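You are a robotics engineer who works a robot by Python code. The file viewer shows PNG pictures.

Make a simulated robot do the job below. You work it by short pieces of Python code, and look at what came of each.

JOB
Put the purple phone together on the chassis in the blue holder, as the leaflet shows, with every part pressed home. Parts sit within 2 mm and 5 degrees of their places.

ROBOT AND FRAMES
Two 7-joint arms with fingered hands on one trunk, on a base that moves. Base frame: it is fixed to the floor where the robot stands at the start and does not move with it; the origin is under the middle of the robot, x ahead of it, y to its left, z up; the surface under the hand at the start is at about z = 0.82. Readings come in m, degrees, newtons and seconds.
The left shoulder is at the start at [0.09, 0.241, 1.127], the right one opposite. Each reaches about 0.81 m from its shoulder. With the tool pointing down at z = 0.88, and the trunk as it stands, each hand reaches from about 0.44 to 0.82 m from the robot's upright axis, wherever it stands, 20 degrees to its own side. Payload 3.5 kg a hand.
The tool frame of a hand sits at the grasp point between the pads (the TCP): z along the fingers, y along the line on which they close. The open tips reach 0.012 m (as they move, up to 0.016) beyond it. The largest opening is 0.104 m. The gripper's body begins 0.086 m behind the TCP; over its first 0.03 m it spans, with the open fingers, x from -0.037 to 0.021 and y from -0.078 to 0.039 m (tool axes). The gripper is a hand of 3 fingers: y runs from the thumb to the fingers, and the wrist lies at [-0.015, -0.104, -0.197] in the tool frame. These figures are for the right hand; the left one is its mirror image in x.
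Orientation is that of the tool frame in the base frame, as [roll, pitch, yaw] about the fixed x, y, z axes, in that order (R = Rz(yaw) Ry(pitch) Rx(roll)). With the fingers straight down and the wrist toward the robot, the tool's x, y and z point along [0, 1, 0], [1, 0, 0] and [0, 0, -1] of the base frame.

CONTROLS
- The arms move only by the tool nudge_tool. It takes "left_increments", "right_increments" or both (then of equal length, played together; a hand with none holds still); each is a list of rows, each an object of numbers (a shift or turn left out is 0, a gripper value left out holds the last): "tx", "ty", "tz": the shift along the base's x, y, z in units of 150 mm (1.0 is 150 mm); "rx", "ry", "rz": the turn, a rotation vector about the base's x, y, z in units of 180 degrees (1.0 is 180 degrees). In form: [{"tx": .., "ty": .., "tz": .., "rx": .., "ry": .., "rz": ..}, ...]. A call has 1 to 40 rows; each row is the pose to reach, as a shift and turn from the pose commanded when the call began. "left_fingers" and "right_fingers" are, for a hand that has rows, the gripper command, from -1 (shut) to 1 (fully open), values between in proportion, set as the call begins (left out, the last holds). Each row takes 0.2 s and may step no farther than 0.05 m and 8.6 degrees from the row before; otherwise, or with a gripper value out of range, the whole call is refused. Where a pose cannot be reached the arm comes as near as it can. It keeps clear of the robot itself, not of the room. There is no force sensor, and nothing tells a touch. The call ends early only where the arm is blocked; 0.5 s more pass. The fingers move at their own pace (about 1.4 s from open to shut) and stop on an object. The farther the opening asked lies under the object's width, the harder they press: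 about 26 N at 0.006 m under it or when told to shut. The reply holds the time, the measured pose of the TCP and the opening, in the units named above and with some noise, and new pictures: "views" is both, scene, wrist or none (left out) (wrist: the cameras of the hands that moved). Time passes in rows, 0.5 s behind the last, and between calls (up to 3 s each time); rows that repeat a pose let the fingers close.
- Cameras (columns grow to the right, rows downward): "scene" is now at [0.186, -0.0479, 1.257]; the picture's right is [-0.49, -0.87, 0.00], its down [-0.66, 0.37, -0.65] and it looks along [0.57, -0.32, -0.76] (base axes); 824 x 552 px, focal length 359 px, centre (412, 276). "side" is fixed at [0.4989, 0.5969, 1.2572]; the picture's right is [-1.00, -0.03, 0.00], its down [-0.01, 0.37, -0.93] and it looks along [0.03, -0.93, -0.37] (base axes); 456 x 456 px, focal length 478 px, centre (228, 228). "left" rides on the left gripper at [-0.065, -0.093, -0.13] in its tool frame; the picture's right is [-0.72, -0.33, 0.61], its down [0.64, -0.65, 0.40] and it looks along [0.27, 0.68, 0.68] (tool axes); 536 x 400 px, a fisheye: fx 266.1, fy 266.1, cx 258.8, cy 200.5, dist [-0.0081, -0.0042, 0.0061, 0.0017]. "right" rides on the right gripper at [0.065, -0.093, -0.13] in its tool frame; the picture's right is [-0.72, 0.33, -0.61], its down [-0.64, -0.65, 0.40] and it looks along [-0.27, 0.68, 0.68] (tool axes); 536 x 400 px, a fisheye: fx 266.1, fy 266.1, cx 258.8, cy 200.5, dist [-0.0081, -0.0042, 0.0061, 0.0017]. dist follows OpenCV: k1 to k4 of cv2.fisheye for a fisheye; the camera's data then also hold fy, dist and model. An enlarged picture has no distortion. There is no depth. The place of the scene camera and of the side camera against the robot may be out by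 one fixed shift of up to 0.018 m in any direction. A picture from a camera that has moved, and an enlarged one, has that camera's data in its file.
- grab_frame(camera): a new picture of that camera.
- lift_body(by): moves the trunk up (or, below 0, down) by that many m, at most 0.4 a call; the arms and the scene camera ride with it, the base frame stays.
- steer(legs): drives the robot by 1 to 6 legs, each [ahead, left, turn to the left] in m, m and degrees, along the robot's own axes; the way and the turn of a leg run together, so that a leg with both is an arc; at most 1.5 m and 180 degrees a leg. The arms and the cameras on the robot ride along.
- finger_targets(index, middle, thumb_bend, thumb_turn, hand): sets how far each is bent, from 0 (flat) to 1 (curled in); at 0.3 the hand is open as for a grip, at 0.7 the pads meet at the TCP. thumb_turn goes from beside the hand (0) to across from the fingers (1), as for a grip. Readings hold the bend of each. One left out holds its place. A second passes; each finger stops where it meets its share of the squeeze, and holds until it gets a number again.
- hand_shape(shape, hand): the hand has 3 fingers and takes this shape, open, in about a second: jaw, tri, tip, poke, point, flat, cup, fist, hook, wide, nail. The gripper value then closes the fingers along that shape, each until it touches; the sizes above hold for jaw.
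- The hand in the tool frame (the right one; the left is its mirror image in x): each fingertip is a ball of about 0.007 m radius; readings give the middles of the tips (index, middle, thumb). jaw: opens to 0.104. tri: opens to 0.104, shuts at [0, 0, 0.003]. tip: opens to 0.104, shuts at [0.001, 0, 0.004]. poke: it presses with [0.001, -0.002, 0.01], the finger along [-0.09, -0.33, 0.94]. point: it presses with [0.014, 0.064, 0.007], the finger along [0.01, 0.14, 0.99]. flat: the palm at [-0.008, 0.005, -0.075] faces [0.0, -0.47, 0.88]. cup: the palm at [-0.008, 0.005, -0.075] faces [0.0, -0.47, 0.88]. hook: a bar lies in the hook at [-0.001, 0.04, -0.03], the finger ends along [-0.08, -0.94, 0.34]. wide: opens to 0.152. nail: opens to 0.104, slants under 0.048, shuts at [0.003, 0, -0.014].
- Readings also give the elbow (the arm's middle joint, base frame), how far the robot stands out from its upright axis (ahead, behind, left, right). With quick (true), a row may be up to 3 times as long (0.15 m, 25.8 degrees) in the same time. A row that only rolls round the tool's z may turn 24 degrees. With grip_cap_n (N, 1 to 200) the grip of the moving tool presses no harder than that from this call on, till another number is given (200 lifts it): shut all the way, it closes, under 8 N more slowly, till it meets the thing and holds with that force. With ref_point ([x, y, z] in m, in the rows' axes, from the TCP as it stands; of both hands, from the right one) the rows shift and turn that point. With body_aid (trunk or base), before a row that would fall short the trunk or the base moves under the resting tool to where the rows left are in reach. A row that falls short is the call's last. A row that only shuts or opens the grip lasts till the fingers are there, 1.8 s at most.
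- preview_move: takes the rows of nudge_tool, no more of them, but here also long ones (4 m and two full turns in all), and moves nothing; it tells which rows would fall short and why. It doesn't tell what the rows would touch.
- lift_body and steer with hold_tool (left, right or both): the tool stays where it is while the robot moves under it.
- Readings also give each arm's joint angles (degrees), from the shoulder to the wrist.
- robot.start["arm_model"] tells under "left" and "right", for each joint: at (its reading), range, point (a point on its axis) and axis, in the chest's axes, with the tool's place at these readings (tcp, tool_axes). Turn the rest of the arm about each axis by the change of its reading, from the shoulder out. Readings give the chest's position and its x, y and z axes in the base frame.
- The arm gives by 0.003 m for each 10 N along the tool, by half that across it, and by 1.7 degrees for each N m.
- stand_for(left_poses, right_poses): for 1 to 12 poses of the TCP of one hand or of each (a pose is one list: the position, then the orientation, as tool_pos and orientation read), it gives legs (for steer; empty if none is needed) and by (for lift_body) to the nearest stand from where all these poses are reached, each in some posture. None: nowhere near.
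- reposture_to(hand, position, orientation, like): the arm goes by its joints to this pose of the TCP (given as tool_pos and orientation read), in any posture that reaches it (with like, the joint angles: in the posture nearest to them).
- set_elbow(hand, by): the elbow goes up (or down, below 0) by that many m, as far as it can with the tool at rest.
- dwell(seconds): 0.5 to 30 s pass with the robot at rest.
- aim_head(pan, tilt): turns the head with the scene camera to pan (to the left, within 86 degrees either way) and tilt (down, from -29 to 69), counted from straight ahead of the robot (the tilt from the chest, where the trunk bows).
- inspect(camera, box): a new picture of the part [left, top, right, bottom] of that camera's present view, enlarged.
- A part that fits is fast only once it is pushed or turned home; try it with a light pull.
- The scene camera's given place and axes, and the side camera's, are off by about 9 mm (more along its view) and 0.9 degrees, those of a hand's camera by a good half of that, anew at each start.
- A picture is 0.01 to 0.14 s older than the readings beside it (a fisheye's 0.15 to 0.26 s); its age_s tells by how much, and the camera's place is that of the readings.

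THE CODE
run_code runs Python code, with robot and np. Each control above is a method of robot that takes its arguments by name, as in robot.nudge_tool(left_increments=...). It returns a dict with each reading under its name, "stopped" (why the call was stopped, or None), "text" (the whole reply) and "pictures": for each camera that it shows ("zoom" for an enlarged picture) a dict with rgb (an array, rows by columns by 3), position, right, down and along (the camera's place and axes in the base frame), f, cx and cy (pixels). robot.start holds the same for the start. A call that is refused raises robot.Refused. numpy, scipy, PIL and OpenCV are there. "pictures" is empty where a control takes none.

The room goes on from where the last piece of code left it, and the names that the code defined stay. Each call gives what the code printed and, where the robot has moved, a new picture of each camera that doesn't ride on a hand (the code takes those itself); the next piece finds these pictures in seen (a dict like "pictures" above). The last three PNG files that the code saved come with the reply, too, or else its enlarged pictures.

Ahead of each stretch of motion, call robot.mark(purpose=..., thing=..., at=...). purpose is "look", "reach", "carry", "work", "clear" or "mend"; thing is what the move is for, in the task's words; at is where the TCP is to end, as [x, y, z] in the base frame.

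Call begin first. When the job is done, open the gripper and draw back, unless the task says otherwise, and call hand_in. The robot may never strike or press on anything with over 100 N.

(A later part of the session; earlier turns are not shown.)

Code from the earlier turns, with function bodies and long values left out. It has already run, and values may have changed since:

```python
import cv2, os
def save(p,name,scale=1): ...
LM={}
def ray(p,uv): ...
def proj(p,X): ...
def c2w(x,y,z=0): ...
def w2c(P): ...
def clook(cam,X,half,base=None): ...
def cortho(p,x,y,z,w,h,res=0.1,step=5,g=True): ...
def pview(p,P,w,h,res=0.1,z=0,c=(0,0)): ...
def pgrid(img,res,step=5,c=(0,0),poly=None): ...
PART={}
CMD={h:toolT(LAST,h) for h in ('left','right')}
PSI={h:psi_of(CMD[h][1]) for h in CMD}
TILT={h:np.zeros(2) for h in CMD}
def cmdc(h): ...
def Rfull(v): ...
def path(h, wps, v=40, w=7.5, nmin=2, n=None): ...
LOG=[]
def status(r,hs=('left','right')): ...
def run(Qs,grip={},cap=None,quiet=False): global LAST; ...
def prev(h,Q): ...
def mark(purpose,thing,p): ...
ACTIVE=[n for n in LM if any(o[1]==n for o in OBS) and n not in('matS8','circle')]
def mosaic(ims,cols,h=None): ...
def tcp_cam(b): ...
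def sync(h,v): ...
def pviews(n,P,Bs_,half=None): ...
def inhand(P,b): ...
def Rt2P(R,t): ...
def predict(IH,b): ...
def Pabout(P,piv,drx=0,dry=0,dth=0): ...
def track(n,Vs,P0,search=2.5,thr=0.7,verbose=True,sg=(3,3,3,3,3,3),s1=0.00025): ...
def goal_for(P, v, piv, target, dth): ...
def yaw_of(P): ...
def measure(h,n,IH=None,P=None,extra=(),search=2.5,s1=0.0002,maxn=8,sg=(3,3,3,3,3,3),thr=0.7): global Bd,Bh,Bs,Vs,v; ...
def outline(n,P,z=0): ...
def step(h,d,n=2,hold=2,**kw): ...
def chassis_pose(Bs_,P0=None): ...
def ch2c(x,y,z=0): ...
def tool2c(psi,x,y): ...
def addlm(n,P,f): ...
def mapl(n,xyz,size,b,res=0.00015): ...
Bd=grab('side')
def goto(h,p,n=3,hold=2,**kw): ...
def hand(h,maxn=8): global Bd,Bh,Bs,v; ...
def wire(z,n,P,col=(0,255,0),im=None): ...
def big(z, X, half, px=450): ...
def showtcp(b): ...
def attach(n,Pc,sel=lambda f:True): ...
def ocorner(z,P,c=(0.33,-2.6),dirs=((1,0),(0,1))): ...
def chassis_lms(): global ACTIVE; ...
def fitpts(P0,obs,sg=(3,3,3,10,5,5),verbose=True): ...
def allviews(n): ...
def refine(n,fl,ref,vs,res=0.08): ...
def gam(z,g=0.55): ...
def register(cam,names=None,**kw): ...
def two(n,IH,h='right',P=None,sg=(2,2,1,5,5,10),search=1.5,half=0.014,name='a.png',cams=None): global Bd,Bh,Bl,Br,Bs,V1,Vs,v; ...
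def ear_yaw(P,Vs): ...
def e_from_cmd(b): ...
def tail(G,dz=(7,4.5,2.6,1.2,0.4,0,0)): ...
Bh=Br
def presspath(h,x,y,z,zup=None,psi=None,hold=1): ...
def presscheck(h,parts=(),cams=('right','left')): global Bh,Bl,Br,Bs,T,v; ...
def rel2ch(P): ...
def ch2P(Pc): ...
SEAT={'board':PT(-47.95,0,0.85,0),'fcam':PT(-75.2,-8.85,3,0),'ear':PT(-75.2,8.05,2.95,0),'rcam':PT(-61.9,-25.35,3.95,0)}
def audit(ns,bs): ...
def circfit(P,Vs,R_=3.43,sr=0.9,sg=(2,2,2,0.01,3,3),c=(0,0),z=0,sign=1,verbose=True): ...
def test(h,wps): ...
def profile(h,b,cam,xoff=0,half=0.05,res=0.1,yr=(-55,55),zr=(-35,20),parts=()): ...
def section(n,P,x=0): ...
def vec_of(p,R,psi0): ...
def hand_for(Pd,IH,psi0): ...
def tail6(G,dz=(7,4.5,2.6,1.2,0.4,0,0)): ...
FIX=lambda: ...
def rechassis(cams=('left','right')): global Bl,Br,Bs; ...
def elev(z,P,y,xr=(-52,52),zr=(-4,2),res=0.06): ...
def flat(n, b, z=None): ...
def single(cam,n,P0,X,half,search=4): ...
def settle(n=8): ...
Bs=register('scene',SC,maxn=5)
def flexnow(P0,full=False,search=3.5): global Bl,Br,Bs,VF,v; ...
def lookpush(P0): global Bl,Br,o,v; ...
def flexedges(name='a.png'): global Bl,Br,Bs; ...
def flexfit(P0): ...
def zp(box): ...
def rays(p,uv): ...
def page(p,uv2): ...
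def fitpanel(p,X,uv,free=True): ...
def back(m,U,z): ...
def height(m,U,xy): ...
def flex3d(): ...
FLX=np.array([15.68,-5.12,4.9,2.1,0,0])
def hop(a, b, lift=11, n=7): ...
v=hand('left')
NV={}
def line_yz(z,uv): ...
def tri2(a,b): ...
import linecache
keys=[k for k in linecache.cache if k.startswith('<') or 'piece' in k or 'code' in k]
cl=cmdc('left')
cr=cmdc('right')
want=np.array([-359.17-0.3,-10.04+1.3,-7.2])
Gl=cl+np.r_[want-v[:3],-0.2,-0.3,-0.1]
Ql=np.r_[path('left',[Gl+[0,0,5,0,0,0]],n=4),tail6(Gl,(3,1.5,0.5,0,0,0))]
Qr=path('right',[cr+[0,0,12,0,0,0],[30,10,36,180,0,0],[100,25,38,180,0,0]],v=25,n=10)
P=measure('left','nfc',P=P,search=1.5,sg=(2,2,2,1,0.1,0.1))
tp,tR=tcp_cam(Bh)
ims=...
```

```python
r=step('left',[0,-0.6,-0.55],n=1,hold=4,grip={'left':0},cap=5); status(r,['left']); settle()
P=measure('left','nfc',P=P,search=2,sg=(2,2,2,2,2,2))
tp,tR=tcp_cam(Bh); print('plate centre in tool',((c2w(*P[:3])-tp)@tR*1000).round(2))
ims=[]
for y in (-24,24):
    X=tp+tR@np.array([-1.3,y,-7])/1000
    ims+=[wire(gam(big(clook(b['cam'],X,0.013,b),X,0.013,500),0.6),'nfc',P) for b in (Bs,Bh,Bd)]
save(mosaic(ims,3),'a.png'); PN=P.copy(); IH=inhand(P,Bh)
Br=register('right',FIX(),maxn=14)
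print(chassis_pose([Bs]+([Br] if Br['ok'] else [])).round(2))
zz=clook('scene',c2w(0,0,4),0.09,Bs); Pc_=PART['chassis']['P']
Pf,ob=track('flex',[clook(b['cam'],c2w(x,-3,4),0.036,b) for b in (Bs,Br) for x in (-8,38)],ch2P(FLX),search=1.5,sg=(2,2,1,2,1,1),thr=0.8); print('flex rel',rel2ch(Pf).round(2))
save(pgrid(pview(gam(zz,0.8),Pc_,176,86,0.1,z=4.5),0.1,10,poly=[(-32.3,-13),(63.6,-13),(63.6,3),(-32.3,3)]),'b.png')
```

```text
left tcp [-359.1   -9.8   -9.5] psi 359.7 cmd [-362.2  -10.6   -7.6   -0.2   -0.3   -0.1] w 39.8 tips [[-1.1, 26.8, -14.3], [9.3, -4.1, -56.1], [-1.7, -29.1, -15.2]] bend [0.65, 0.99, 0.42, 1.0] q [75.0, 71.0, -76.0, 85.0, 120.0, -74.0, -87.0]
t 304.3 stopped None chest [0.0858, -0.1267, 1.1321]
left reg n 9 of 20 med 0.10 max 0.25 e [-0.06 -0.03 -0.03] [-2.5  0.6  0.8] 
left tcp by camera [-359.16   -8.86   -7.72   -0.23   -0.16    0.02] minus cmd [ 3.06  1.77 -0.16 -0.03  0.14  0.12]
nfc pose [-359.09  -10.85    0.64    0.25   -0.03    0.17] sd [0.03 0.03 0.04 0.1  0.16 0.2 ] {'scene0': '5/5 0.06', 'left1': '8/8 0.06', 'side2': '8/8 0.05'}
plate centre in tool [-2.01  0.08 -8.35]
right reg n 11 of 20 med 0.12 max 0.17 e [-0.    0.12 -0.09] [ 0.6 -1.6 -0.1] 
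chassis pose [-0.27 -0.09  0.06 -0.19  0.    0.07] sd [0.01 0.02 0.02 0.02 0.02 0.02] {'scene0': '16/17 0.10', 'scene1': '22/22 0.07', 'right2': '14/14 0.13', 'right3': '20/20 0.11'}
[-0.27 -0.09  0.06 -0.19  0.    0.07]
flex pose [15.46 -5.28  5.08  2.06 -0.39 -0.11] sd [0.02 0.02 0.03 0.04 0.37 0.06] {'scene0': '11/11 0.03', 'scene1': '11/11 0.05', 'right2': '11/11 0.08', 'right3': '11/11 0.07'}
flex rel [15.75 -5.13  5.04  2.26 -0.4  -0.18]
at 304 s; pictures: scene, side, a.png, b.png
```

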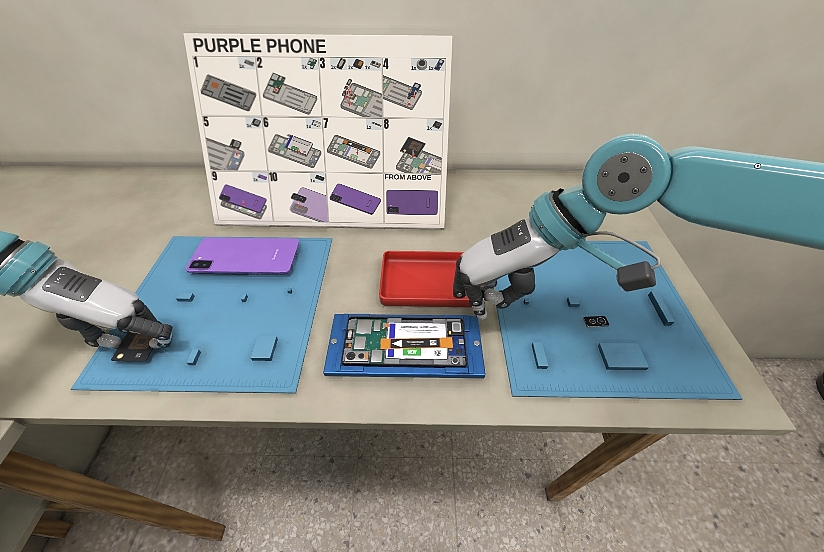

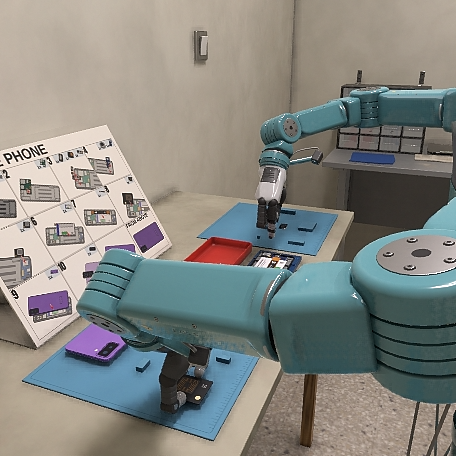

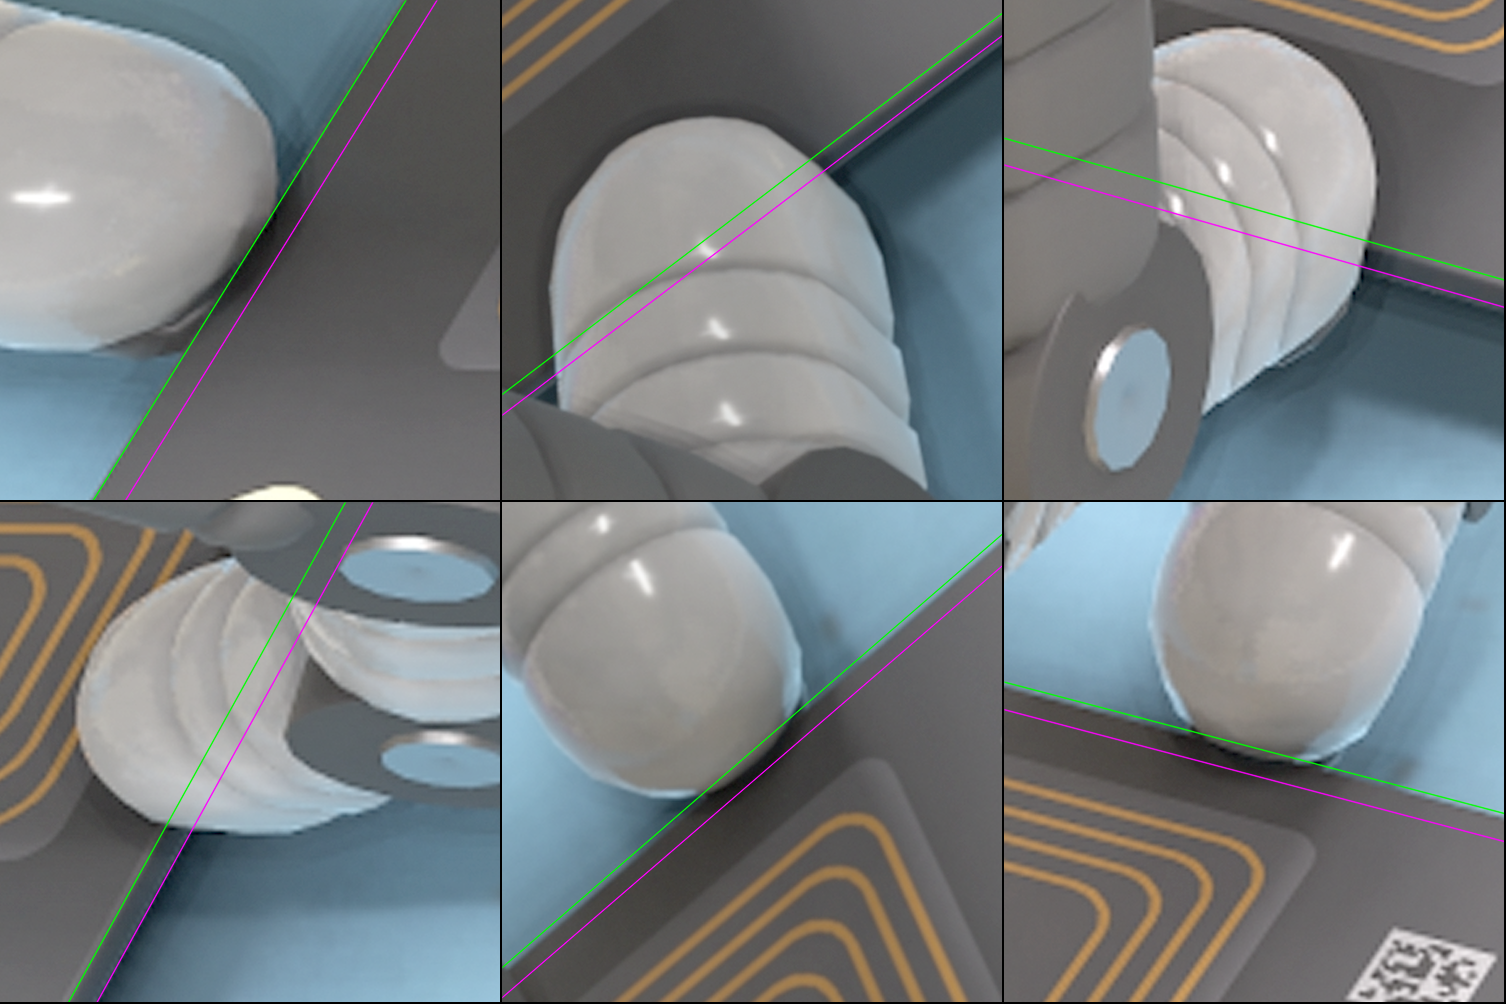

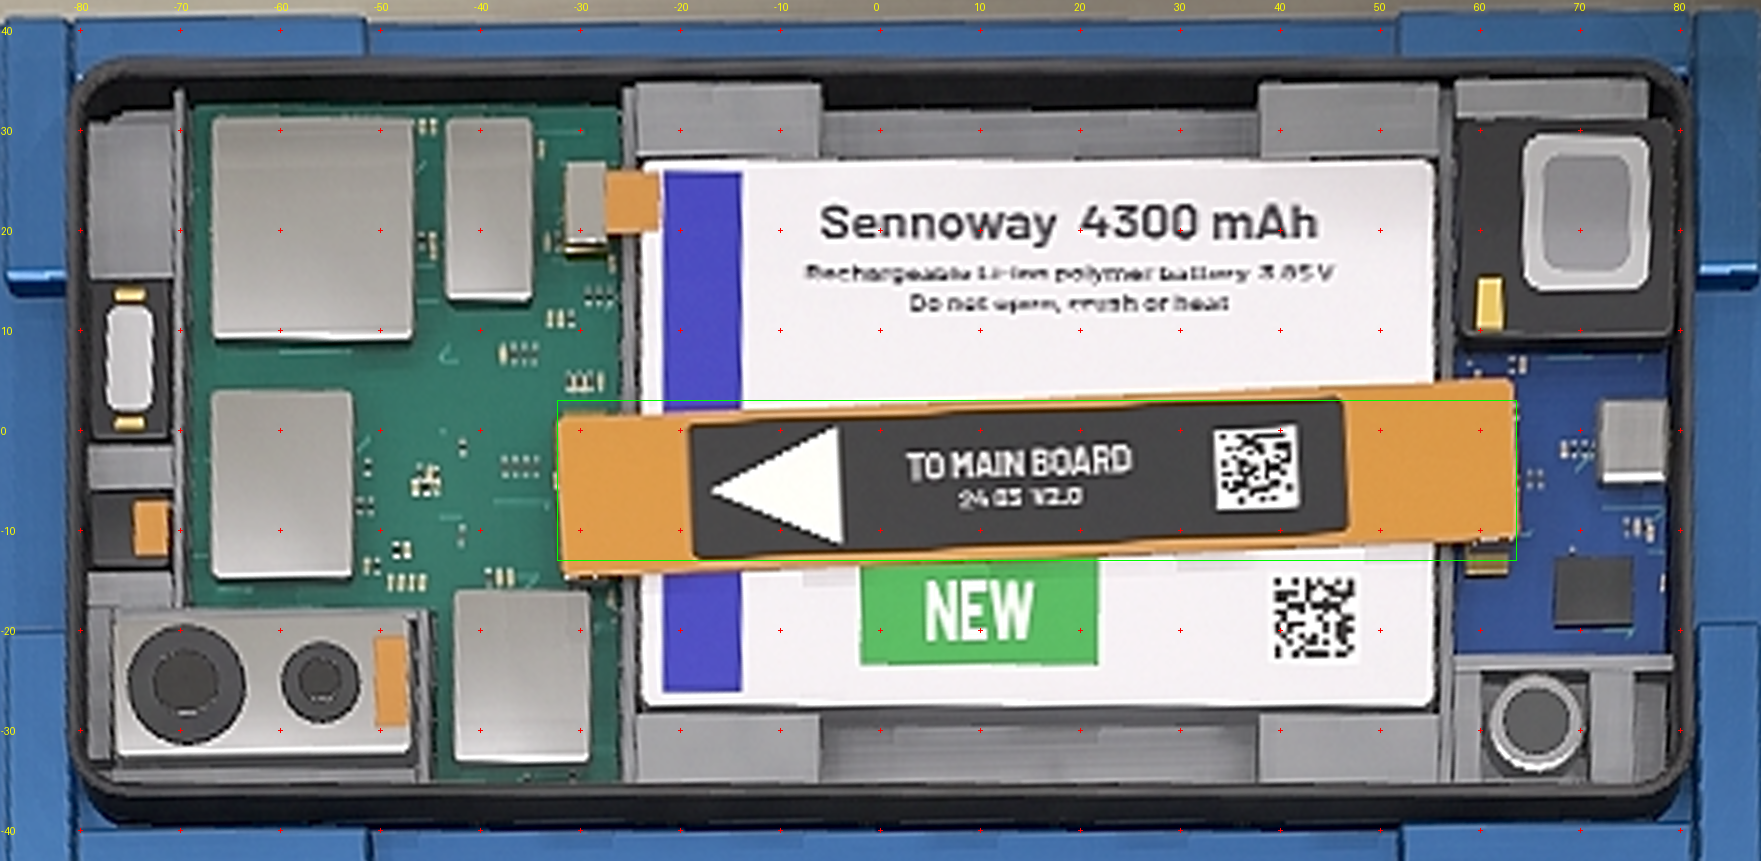

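```python
SEAT['flex_real']=rel2ch(Pf); attach('flex',np.r_[SEAT['flex_real'][:4],0,0],lambda f:f['size']>0.006); chassis_lms()
if 'nfccoil' in ACTIVE: ACTIVE.remove('nfccoil')
Pd=ch2P(SEAT['nfc']+[0,0,10,0,0,0]); H=hand_for(Pd,IH,0); print(H.round(2))
cl=cmdc('left'); G=H-np.array([2.6,0.5,0,0,0,0]); G[4:]=[-0.2,0]
Q=np.r_[[cl+[0,0,d,0,0,0] for d in (1.5,5,11)]]
sv=(CMD['left'],PSI['left'],TILT['left'].copy()); sync('left',Q[-1])
Q=np.r_[Q,path('left',[[-330,-8,26,0,-0.2,0],[-200,2,34,0,-0.2,0],[-85,8,28,G[3],-0.2,0],G+[0,0,7,0,0,0]],v=30,n=15),tail6(G,(4.5,2.6,1.2,0.4,0,0,0))]
CMD['left'],PSI['left'],TILT['left']=sv
print(np.abs(np.diff(Q,axis=0)).max(0).round(1)); prev('left',Q)
mark('carry','coil plate',G)
run({'left':Q}); settle()
P=two('nfc',IH,'left',sg=(2,2,2,3,6,3),search=2.5,half=0.036,cams=('scene','left','right')); print('rel',rel2ch(P).round(2))
```

```text
[-56.57   9.74   6.57  -0.67  -0.12  -0.07]
[24.3  2.  12.   0.2  0.1  0.1]
every row is in reach
left fingertips at the last pose, as now bent (base frame): [[0.48, -0.214, 0.853], [0.501, -0.189, 0.895], [0.499, -0.162, 0.854]]
left tcp [-55.8  10.2   4.7] psi 359.1 cmd [-59.2   9.2   6.6  -0.7  -0.2   0. ] w 40.2 tips [[-1.1, 26.6, -13.0], [9.1, -2.8, -56.6], [-0.9, -27.6, -15.1]] bend [0.65, 1.0, 0.43, 1.0] q [84.0, 39.0, -83.0, 101.0, 97.0, -57.0, -37.0]
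t 309.4 stopped None chest [0.0866, -0.1276, 1.1295]
left tcp by camera [-56.06   9.55   6.64  -0.85   0.22  -0.01] minus cmd [ 3.11  0.31  0.07 -0.17  0.42 -0.01]
predicted [-56.01   7.51  14.99  -0.37   0.34   0.14]
nfc pose [-55.88   7.69  14.94  -0.95   1.48   0.65] sd [0.02 0.03 0.04 0.09 0.16 0.19] {'scene0': '7/7 0.04', 'left1': '8/8 0.06', 'right2': '3/3 0.05'}
rel [-55.65   7.6   14.81  -0.75   1.48   0.58]
at 309 s; pictures: scene, side, a.png
```

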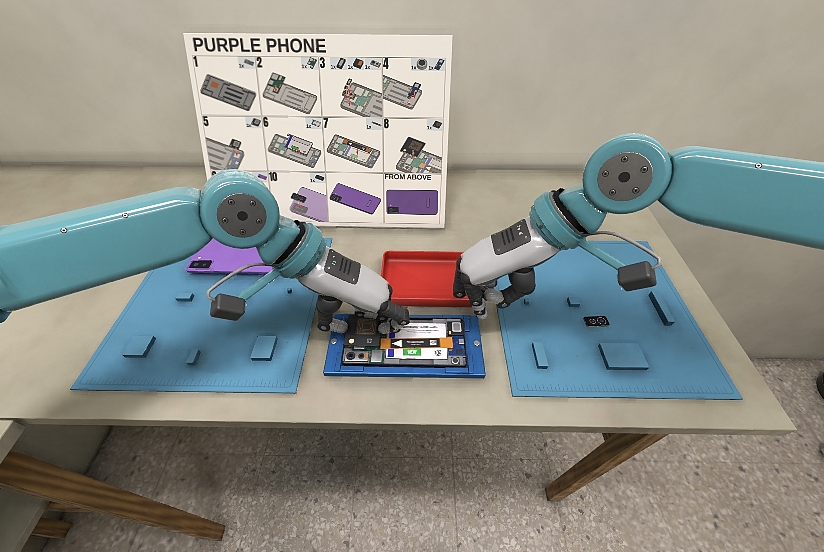

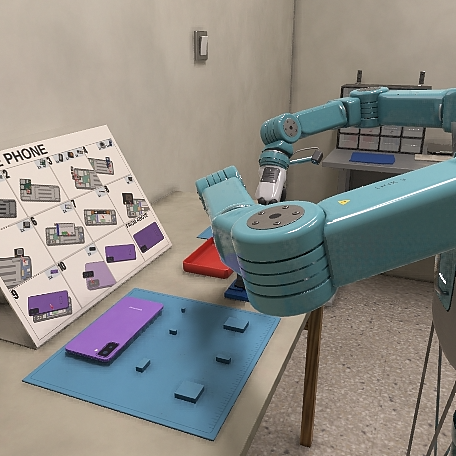

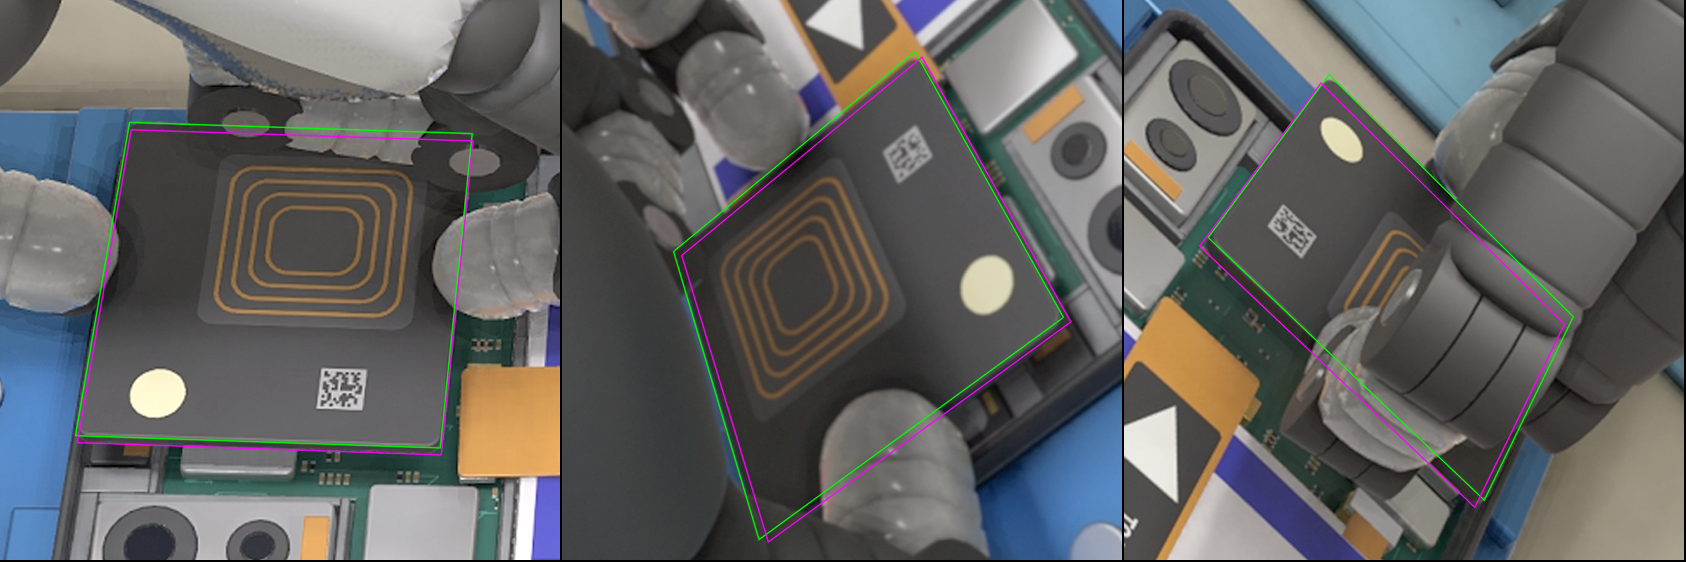

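```python
IH=inhand(P,Bh)
Pd=ch2P(np.array([-55.85,7.65,6.5,0,0,2.3])); H=hand_for(Pd,IH,0); print(H.round(2))
for y in (-28,28): print(w2c(c2w(*H[:3])+Rfull(H)@np.array([-1.3,y,-5.8])/1000).round(2))
d=H-v; print(d.round(2)); G=cmdc('left')+d
mark('carry','coil plate',G)
Q=np.r_[path('left',[G+[0,0,4.2,0,0,0]],n=3),tail6(G,(2.5,1.2,0.4,0,0,0))]
run({'left':Q}); settle()
P=two('nfc',IH,'left',sg=(2,2,2,3,6,3),search=2,half=0.036,cams=('scene','left','right')); print('rel',rel2ch(P).round(2))
```

```text
[-56.55   9.39  -1.71  -0.06  -1.26   1.72]
[-84.36   8.25   4.96]
[-28.39   8.18   3.28]
[-0.49 -0.16 -8.35  0.79 -1.47  1.73]
left tcp [-55.3  10.9  -2.9] psi 0.3 cmd [-59.7   9.1  -1.8   0.1  -1.7   1.7] w 39.7 tips [[-0.9, 27.0, -14.0], [9.1, -2.8, -56.6], [-0.9, -27.6, -15.1]] bend [0.65, 1.0, 0.43, 1.0] q [83.0, 38.0, -84.0, 99.0, 96.0, -58.0, -36.0]
t 311.3 stopped None chest [0.0866, -0.1275, 1.1296]
left tcp by camera [-56.48  10.46  -2.13   0.33  -1.62   1.66] minus cmd [ 3.18  1.39 -0.35  0.21  0.05 -0.07]
predicted [-56.01   8.88   6.22   0.2   -0.35   2.32]
nfc pose [-55.99   8.91   6.24   0.15  -0.66   2.5 ] sd [0.03 0.03 0.05 0.1  0.19 0.24] {'scene0': '7/7 0.08', 'left1': '8/8 0.10', 'right2': '3/3 0.14'}
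rel [-55.76   8.81   6.12   0.35  -0.66   2.43]
at 311 s; pictures: scene, side, a.png
```

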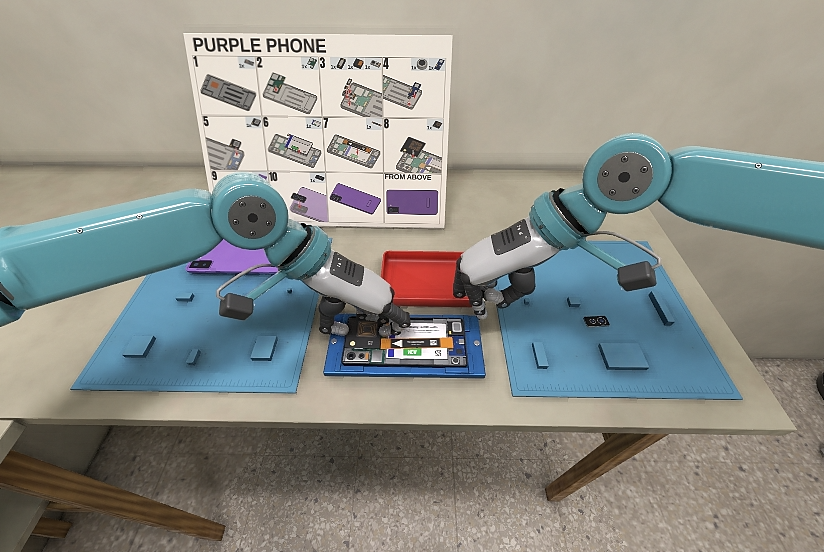

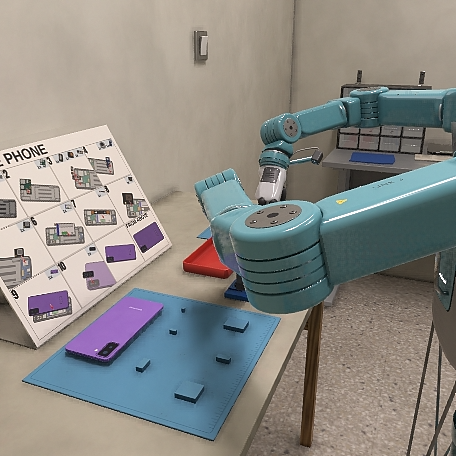

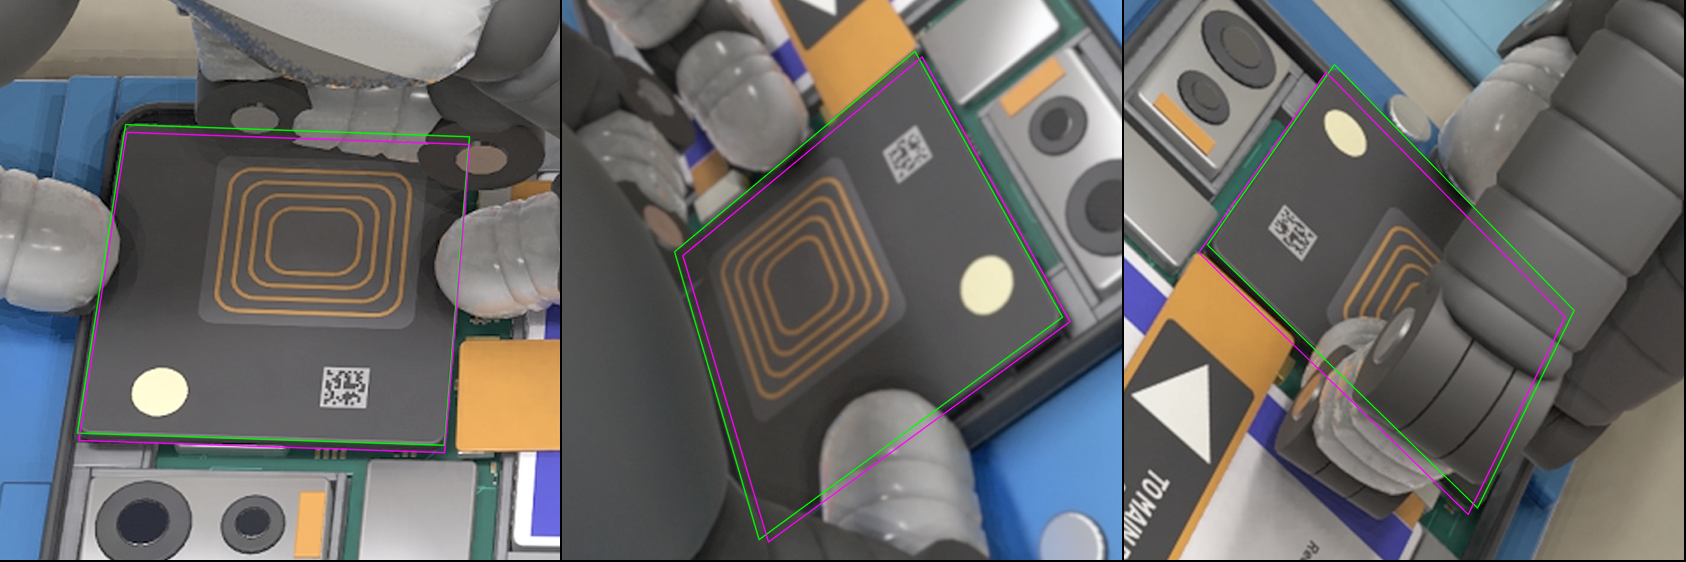

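```python
IH=inhand(P,Bh)
step('left',[-0.15,-1.25,0,-0.25],n=2,hold=2); settle()
P=two('nfc',IH,'left',sg=(2,2,2,3,6,3),search=2,half=0.036,cams=('scene','left','right')); print('rel',rel2ch(P).round(2))
```

```text
left tcp by camera [-56.39   8.85  -2.02  -0.21  -1.5    1.76] minus cmd [ 3.42  1.02 -0.25 -0.07  0.17  0.04]
predicted [-55.91   7.27   6.34  -0.38  -0.55   2.59]
nfc pose [-55.96   7.28   6.39  -0.5   -1.1    2.43] sd [0.03 0.03 0.04 0.1  0.17 0.22] {'scene0': '7/7 0.06', 'left1': '8/8 0.08', 'right2': '3/3 0.11'}
rel [-55.72   7.18   6.27  -0.31  -1.1    2.36]
at 312 s; pictures: scene, side, a.png
```

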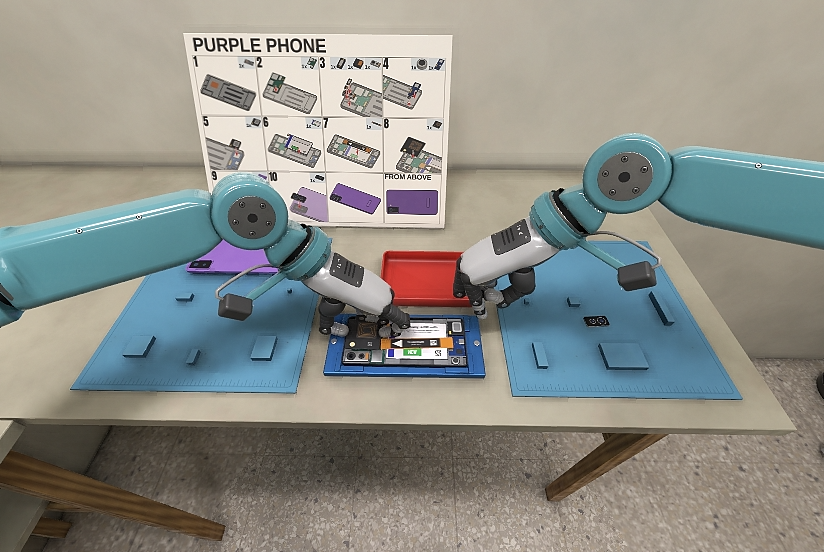

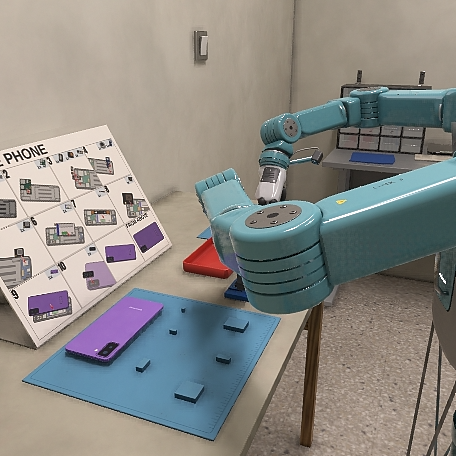

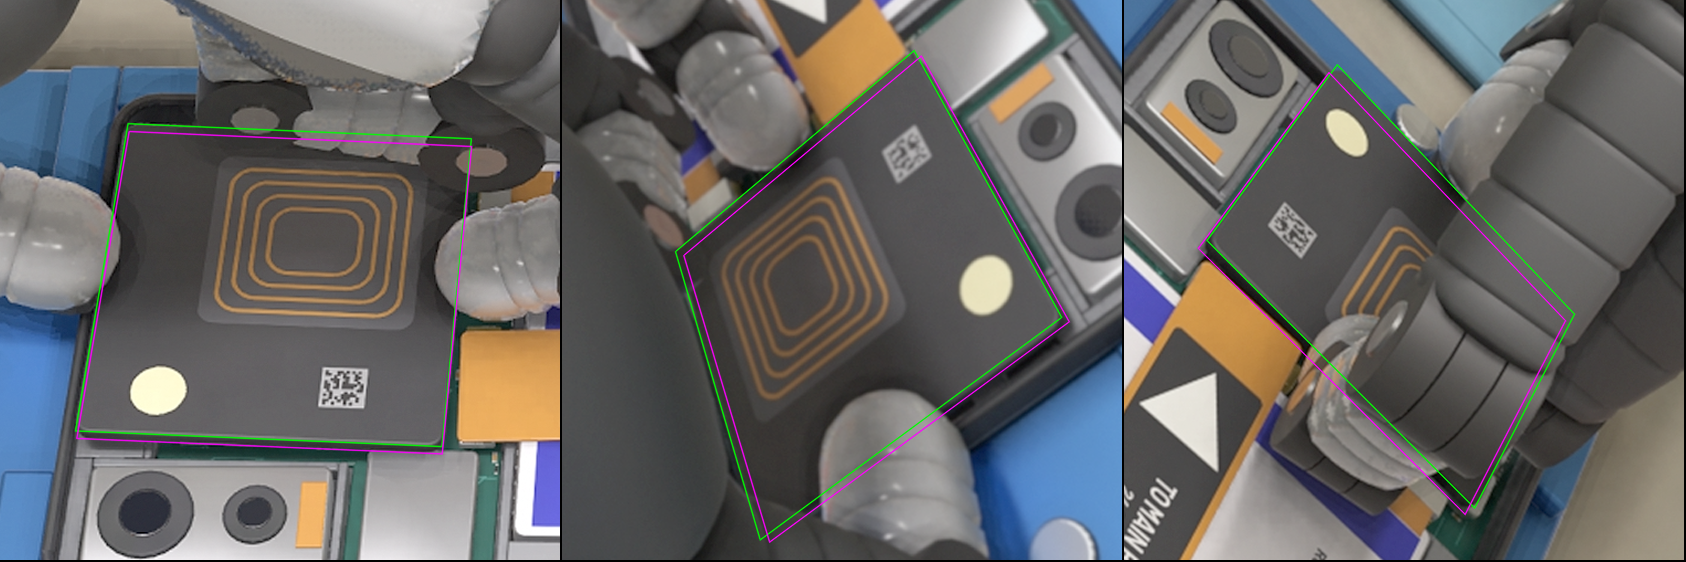

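```python
mark('clear','coil plate',cmdc('left'))
r=step('left',[0,0,0],n=1,hold=1,grip={'left':45}); status(r,['left']); settle()
P=two('nfc',IH,'left',P=ch2P(np.array([-56,7.4,5.0,0,0,0])),sg=(2,2,2,3,4,4),search=2.5,half=0.036,cams=('scene','left','right')); print('rel',rel2ch(P).round(2))
```

```text
left tcp [-55.7   9.2  -2.5] psi 359.8 cmd [-59.8   7.8  -1.8  -0.1  -1.7   1.7] w 44.5 tips [[-1.7, 29.1, -13.7], [9.1, -2.8, -56.6], [0.2, -31.3, -13.5]] bend [0.62, 1.0, 0.39, 1.0] q [83.0, 38.0, -84.0, 99.0, 96.0, -58.0, -36.0]
t 313.4 stopped None chest [0.0866, -0.1276, 1.1295]
left NOT registered ['matL_nr']
left tcp by camera [-56.25   8.96  -1.82  -0.22  -1.61   1.69] minus cmd [ 3.57  1.13 -0.04 -0.09  0.06 -0.04]
nfc pose [-55.78   7.49   4.74  -0.83  -0.27   0.13] sd [0.03 0.03 0.05 0.1  0.19 0.25] {'scene0': '8/8 0.09', 'left1': '8/8 0.09', 'right2': '3/3 0.19'}
rel [-55.53   7.4    4.62  -0.63  -0.27   0.06]
at 313 s; pictures: scene, side, a.png
```

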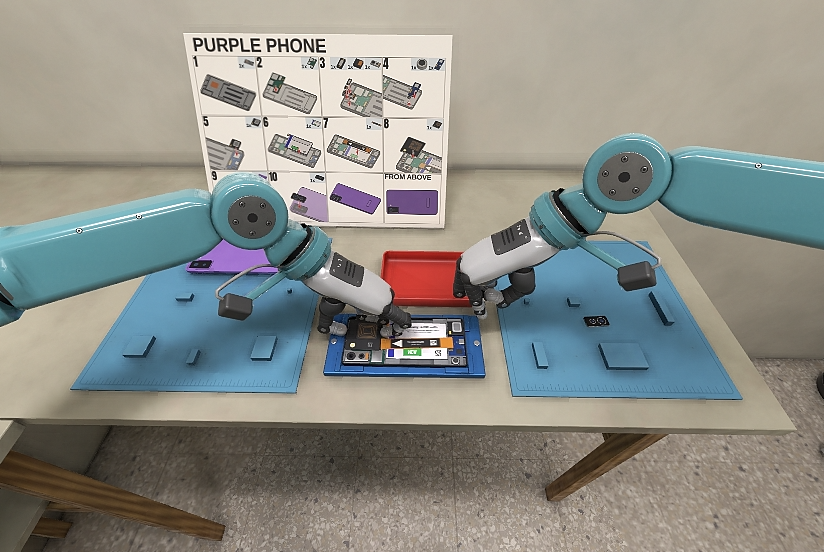

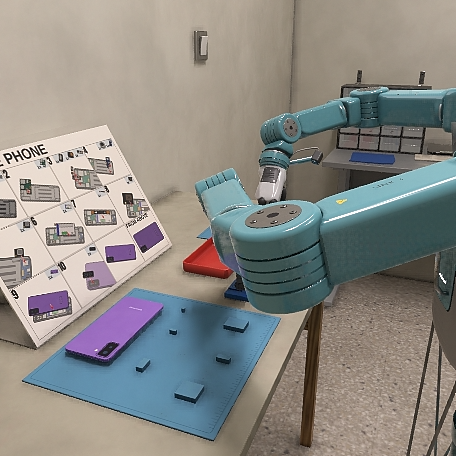

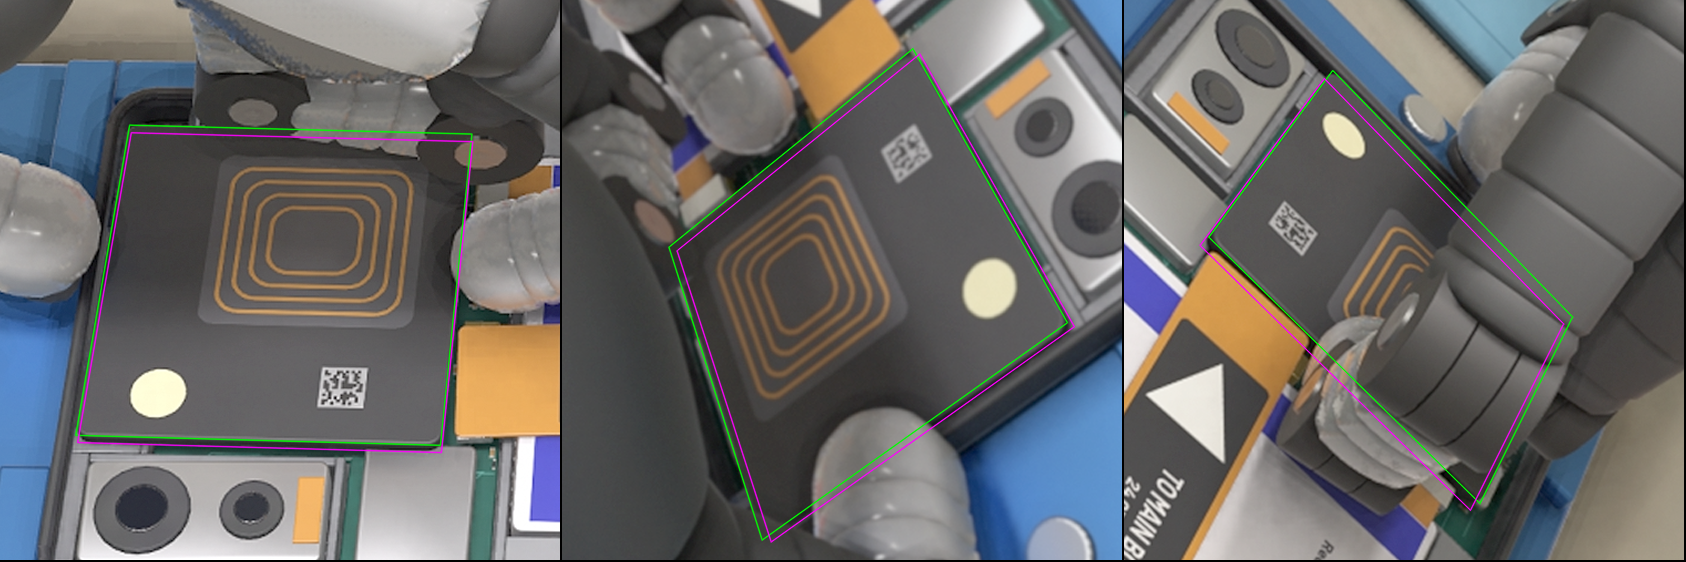

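```python
PNs=P.copy()
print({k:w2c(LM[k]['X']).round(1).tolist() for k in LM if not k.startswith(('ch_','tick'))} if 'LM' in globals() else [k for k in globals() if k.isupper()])
def onplane(p,uv,z):
    d=ray(p,np.array(uv,float)); o=p['position']; z0=c2w(0,0,z)[2]; return w2c(o+d*((z0-o[2])/d[:,2])[:,None])
print('leaflet foot',onplane(Bs,[(214,224.3),(444.5,228.3)],-10).round(1))
ims=[]
for z_ in (-3.2,):
    for b in (Bs,Br):
        zz=clook(b['cam'],c2w(45,-42,-2),0.035,b); ims.append(cortho(gam(zz,0.7),45,-42,z_,70,36,0.08))
    for b in (Bs,Br):
        zz=clook(b['cam'],c2w(45,42,-2),0.035,b); ims.append(cortho(gam(zz,0.7),45,42,z_,70,36,0.08))
save(mosaic(ims,2),'a.png')
```

```text
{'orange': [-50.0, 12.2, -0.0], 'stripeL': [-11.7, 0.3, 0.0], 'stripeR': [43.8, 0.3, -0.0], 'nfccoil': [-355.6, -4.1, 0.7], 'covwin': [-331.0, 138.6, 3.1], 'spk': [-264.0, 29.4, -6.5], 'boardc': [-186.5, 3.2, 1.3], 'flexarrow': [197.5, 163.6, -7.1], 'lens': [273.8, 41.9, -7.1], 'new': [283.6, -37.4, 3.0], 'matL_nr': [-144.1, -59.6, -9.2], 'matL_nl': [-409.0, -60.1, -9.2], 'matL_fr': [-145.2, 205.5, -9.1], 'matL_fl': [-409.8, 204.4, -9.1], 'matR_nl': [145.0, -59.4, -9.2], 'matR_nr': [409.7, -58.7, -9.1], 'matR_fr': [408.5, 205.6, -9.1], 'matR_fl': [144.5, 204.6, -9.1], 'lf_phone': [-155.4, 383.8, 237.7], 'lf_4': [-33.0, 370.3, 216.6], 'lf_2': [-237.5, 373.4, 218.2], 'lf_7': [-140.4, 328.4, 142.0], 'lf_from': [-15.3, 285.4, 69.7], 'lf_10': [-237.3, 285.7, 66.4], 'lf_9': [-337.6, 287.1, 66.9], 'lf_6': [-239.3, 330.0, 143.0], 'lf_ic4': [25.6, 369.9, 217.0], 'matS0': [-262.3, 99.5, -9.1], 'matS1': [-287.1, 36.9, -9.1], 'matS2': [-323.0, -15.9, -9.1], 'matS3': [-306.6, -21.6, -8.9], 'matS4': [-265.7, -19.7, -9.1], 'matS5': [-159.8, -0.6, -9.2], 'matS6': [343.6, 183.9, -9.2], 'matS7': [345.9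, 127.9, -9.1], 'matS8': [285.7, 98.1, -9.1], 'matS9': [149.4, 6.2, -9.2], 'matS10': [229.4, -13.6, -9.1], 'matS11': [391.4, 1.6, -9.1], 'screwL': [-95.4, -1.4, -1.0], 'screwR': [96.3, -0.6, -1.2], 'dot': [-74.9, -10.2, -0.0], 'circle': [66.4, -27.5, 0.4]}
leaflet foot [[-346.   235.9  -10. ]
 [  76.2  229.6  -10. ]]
at 313 s; pictures: a.png
```

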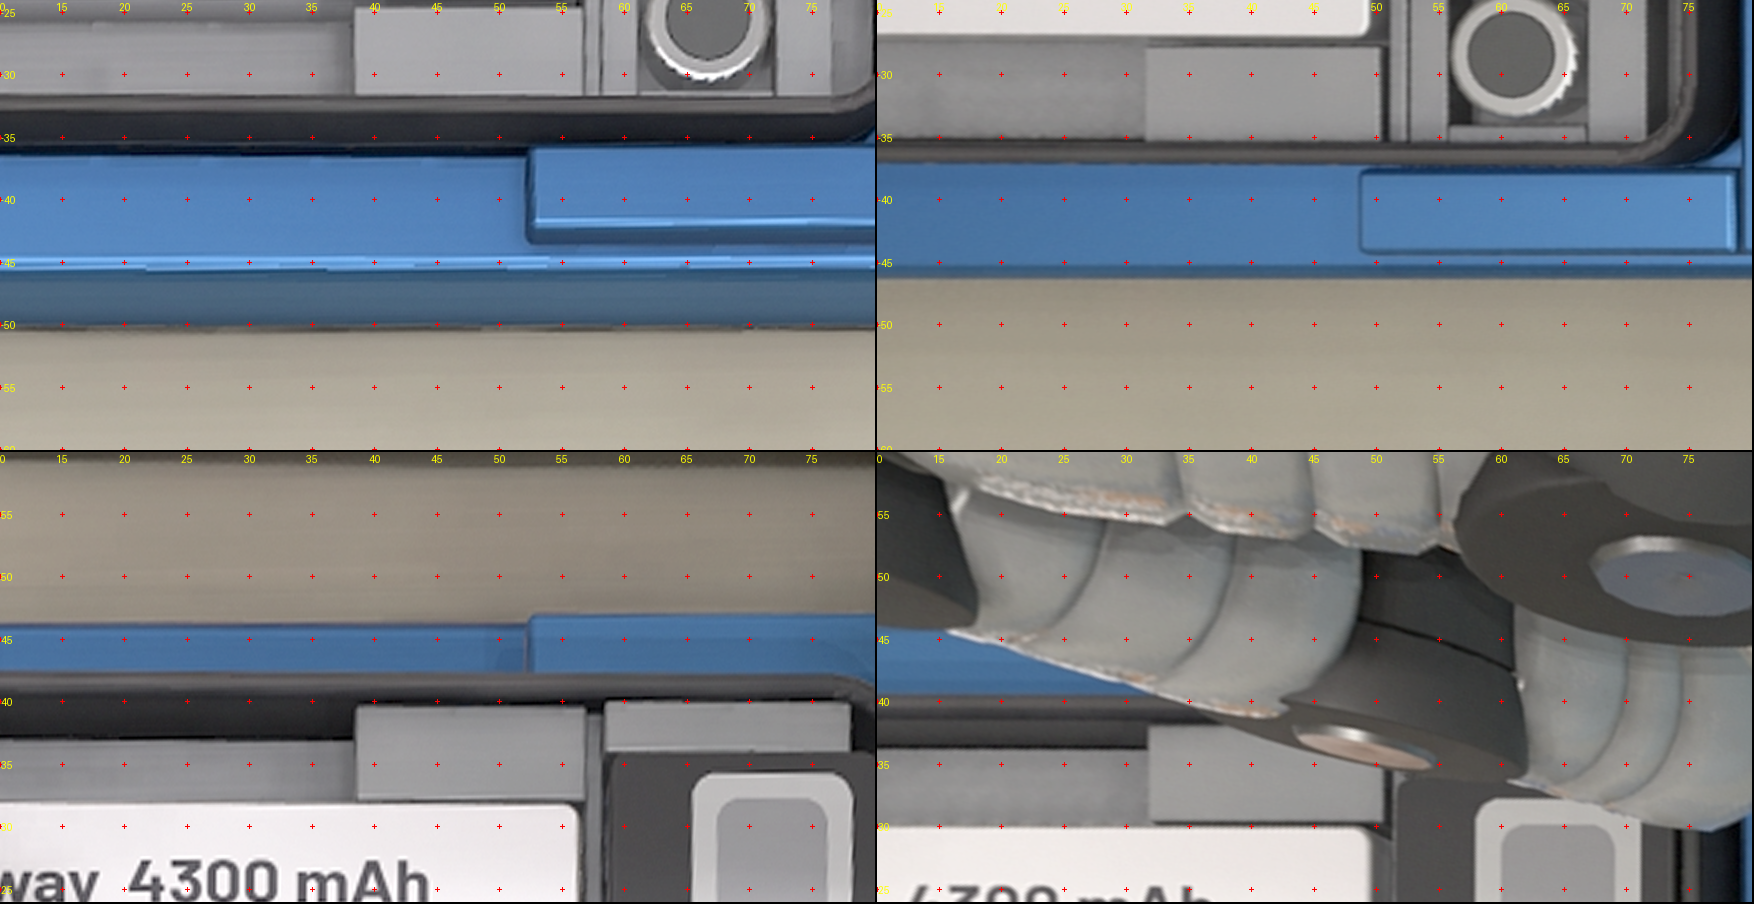

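```python
for f in PART['chassis']['F']:
    if f.get('of') in ('board','ear') and f['p'][0]<-33.5: f['gone']=True
PART['chassis']['F']=[f for f in PART['chassis']['F'] if not f.get('gone')]; chassis_lms()
cl=cmdc('left'); cr=cmdc('right')
Gl=np.array([-272.5,159.5,42,90,0,0])
Ql=np.r_[[cl+[0,0,d,0,0,0] for d in (2.5,8)]]
sv=(CMD['left'],PSI['left'],TILT['left'].copy()); sync('left',Ql[-1])
Ql=np.r_[Ql,path('left',[[-75,12,26,4,-0.8,0.8],[-170,55,50,35,0,0],[-255,135,52,78,0,0],Gl],v=32,w=6.5,n=19)]
CMD['left'],PSI['left'],TILT['left']=sv
Gr=np.array([-55.2,9.6,9.4,180,0,0])
Qr=np.r_[[cr]*6,path('right',[[10,16,36,180,0,0],Gr+[0,0,13,0,0,0]],v=28,n=10),tail6(Gr,(9,6,3.5,1.6,0.4,0,0))]
n=min(len(Ql),len(Qr)); print((Qr[:n,0]-Ql[:n,0]).round(0)); prev('left',Ql); prev('right',Qr)
mark('work','coil plate',Gr)
run({'left':Ql,'right':Qr}); settle()
presscheck('right',cams=('scene','right'))
Pc_=chassis_pose([Bs,Br])
P,ob=track('nfc',pviews('nfc',PNs,[Bs,Br]),PNs,search=2,sg=(2,2,1,2,1,1)); print('rel',rel2ch(P).round(2))
```

```text
[160. 160. 163. 175. 194. 211. 223. 225. 220. 214. 207. 199. 191. 183. 179. 184. 193. 202. 210. 216. 217.]
every row is in reach
left fingertips at the last pose, as now bent (base frame): [[0.732, -0.051, 0.888], [0.705, -0.031, 0.931], [0.676, -0.03, 0.888]]
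every row is in reach
right fingertips at the last pose, as now bent (base frame): [[0.488, -0.19, 0.839], [0.498, -0.197, 0.889], [0.483, -0.192, 0.883]]
left tcp [-270.6  159.7   42.8] psi 90.0 cmd [-272.5  159.5   42.    90.     0.     0. ] w 43.9 tips [[-0.7, 30.3, -13.8], [9.4, -4.2, -47.0], [-1.5, -30.4, -14.4]] bend [0.61, 0.93, 0.4, 1.0] q [88.0, 53.0, -82.0, 94.0, 55.0, -61.0, 47.0]
right tcp [-56.1   8.1  14.2] psi 180.2 cmd [-55.2   9.6   9.4 180.    0.    0. ] w 0.0 tips [[1.7, -0.4, 3.0], [-8.8, -2.8, -46.7], [5.8, -2.7, -40.4]] bend [0.71, 0.93, 1.0, 1.0] q [95.0, 14.0, -98.0, 88.0, 97.0, -45.0, -21.0]
t 318.2 stopped None chest [0.0857, -0.1267, 1.132]
left reg n 4 of 5 med 0.02 max 0.03 e [ 0.05  0.01 -0.1 ] [ 0.9 -0.9 -0.2] WEAK
left reg n 4 of 5 med 0.02 max 0.04 e [ 0.03  0.02 -0.1 ] [ 0.9 -1.  -0.2] WEAK
right tcp by camera [-57.33   8.27  16.03 180.33  -0.05   0.03] minus cmd [-2.13 -1.33  6.63  0.33 -0.05  0.03]
tip [-56.9   6.6  13. ]
chassis pose [ 0.09 -0.21  0.07 -0.17  0.    0.07] sd [0.02 0.02 0.03 0.02 0.02 0.02] {'scene0': '11/11 0.07', 'scene1': '27/27 0.06', 'right2': '2/7 0.34', 'right3': '1/15 0.42'}
nfc pose [-56.04   7.17   5.54  -0.73  -0.01  -0.21] sd [0.09 0.08 0.16 0.26 0.43 0.44] {'scene0': '3/3 0.10', 'right1': '5/5 0.10'}
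rel [-56.16   7.21   5.39  -0.56  -0.01  -0.28]
at 318 s; pictures: scene, side, a.png
```

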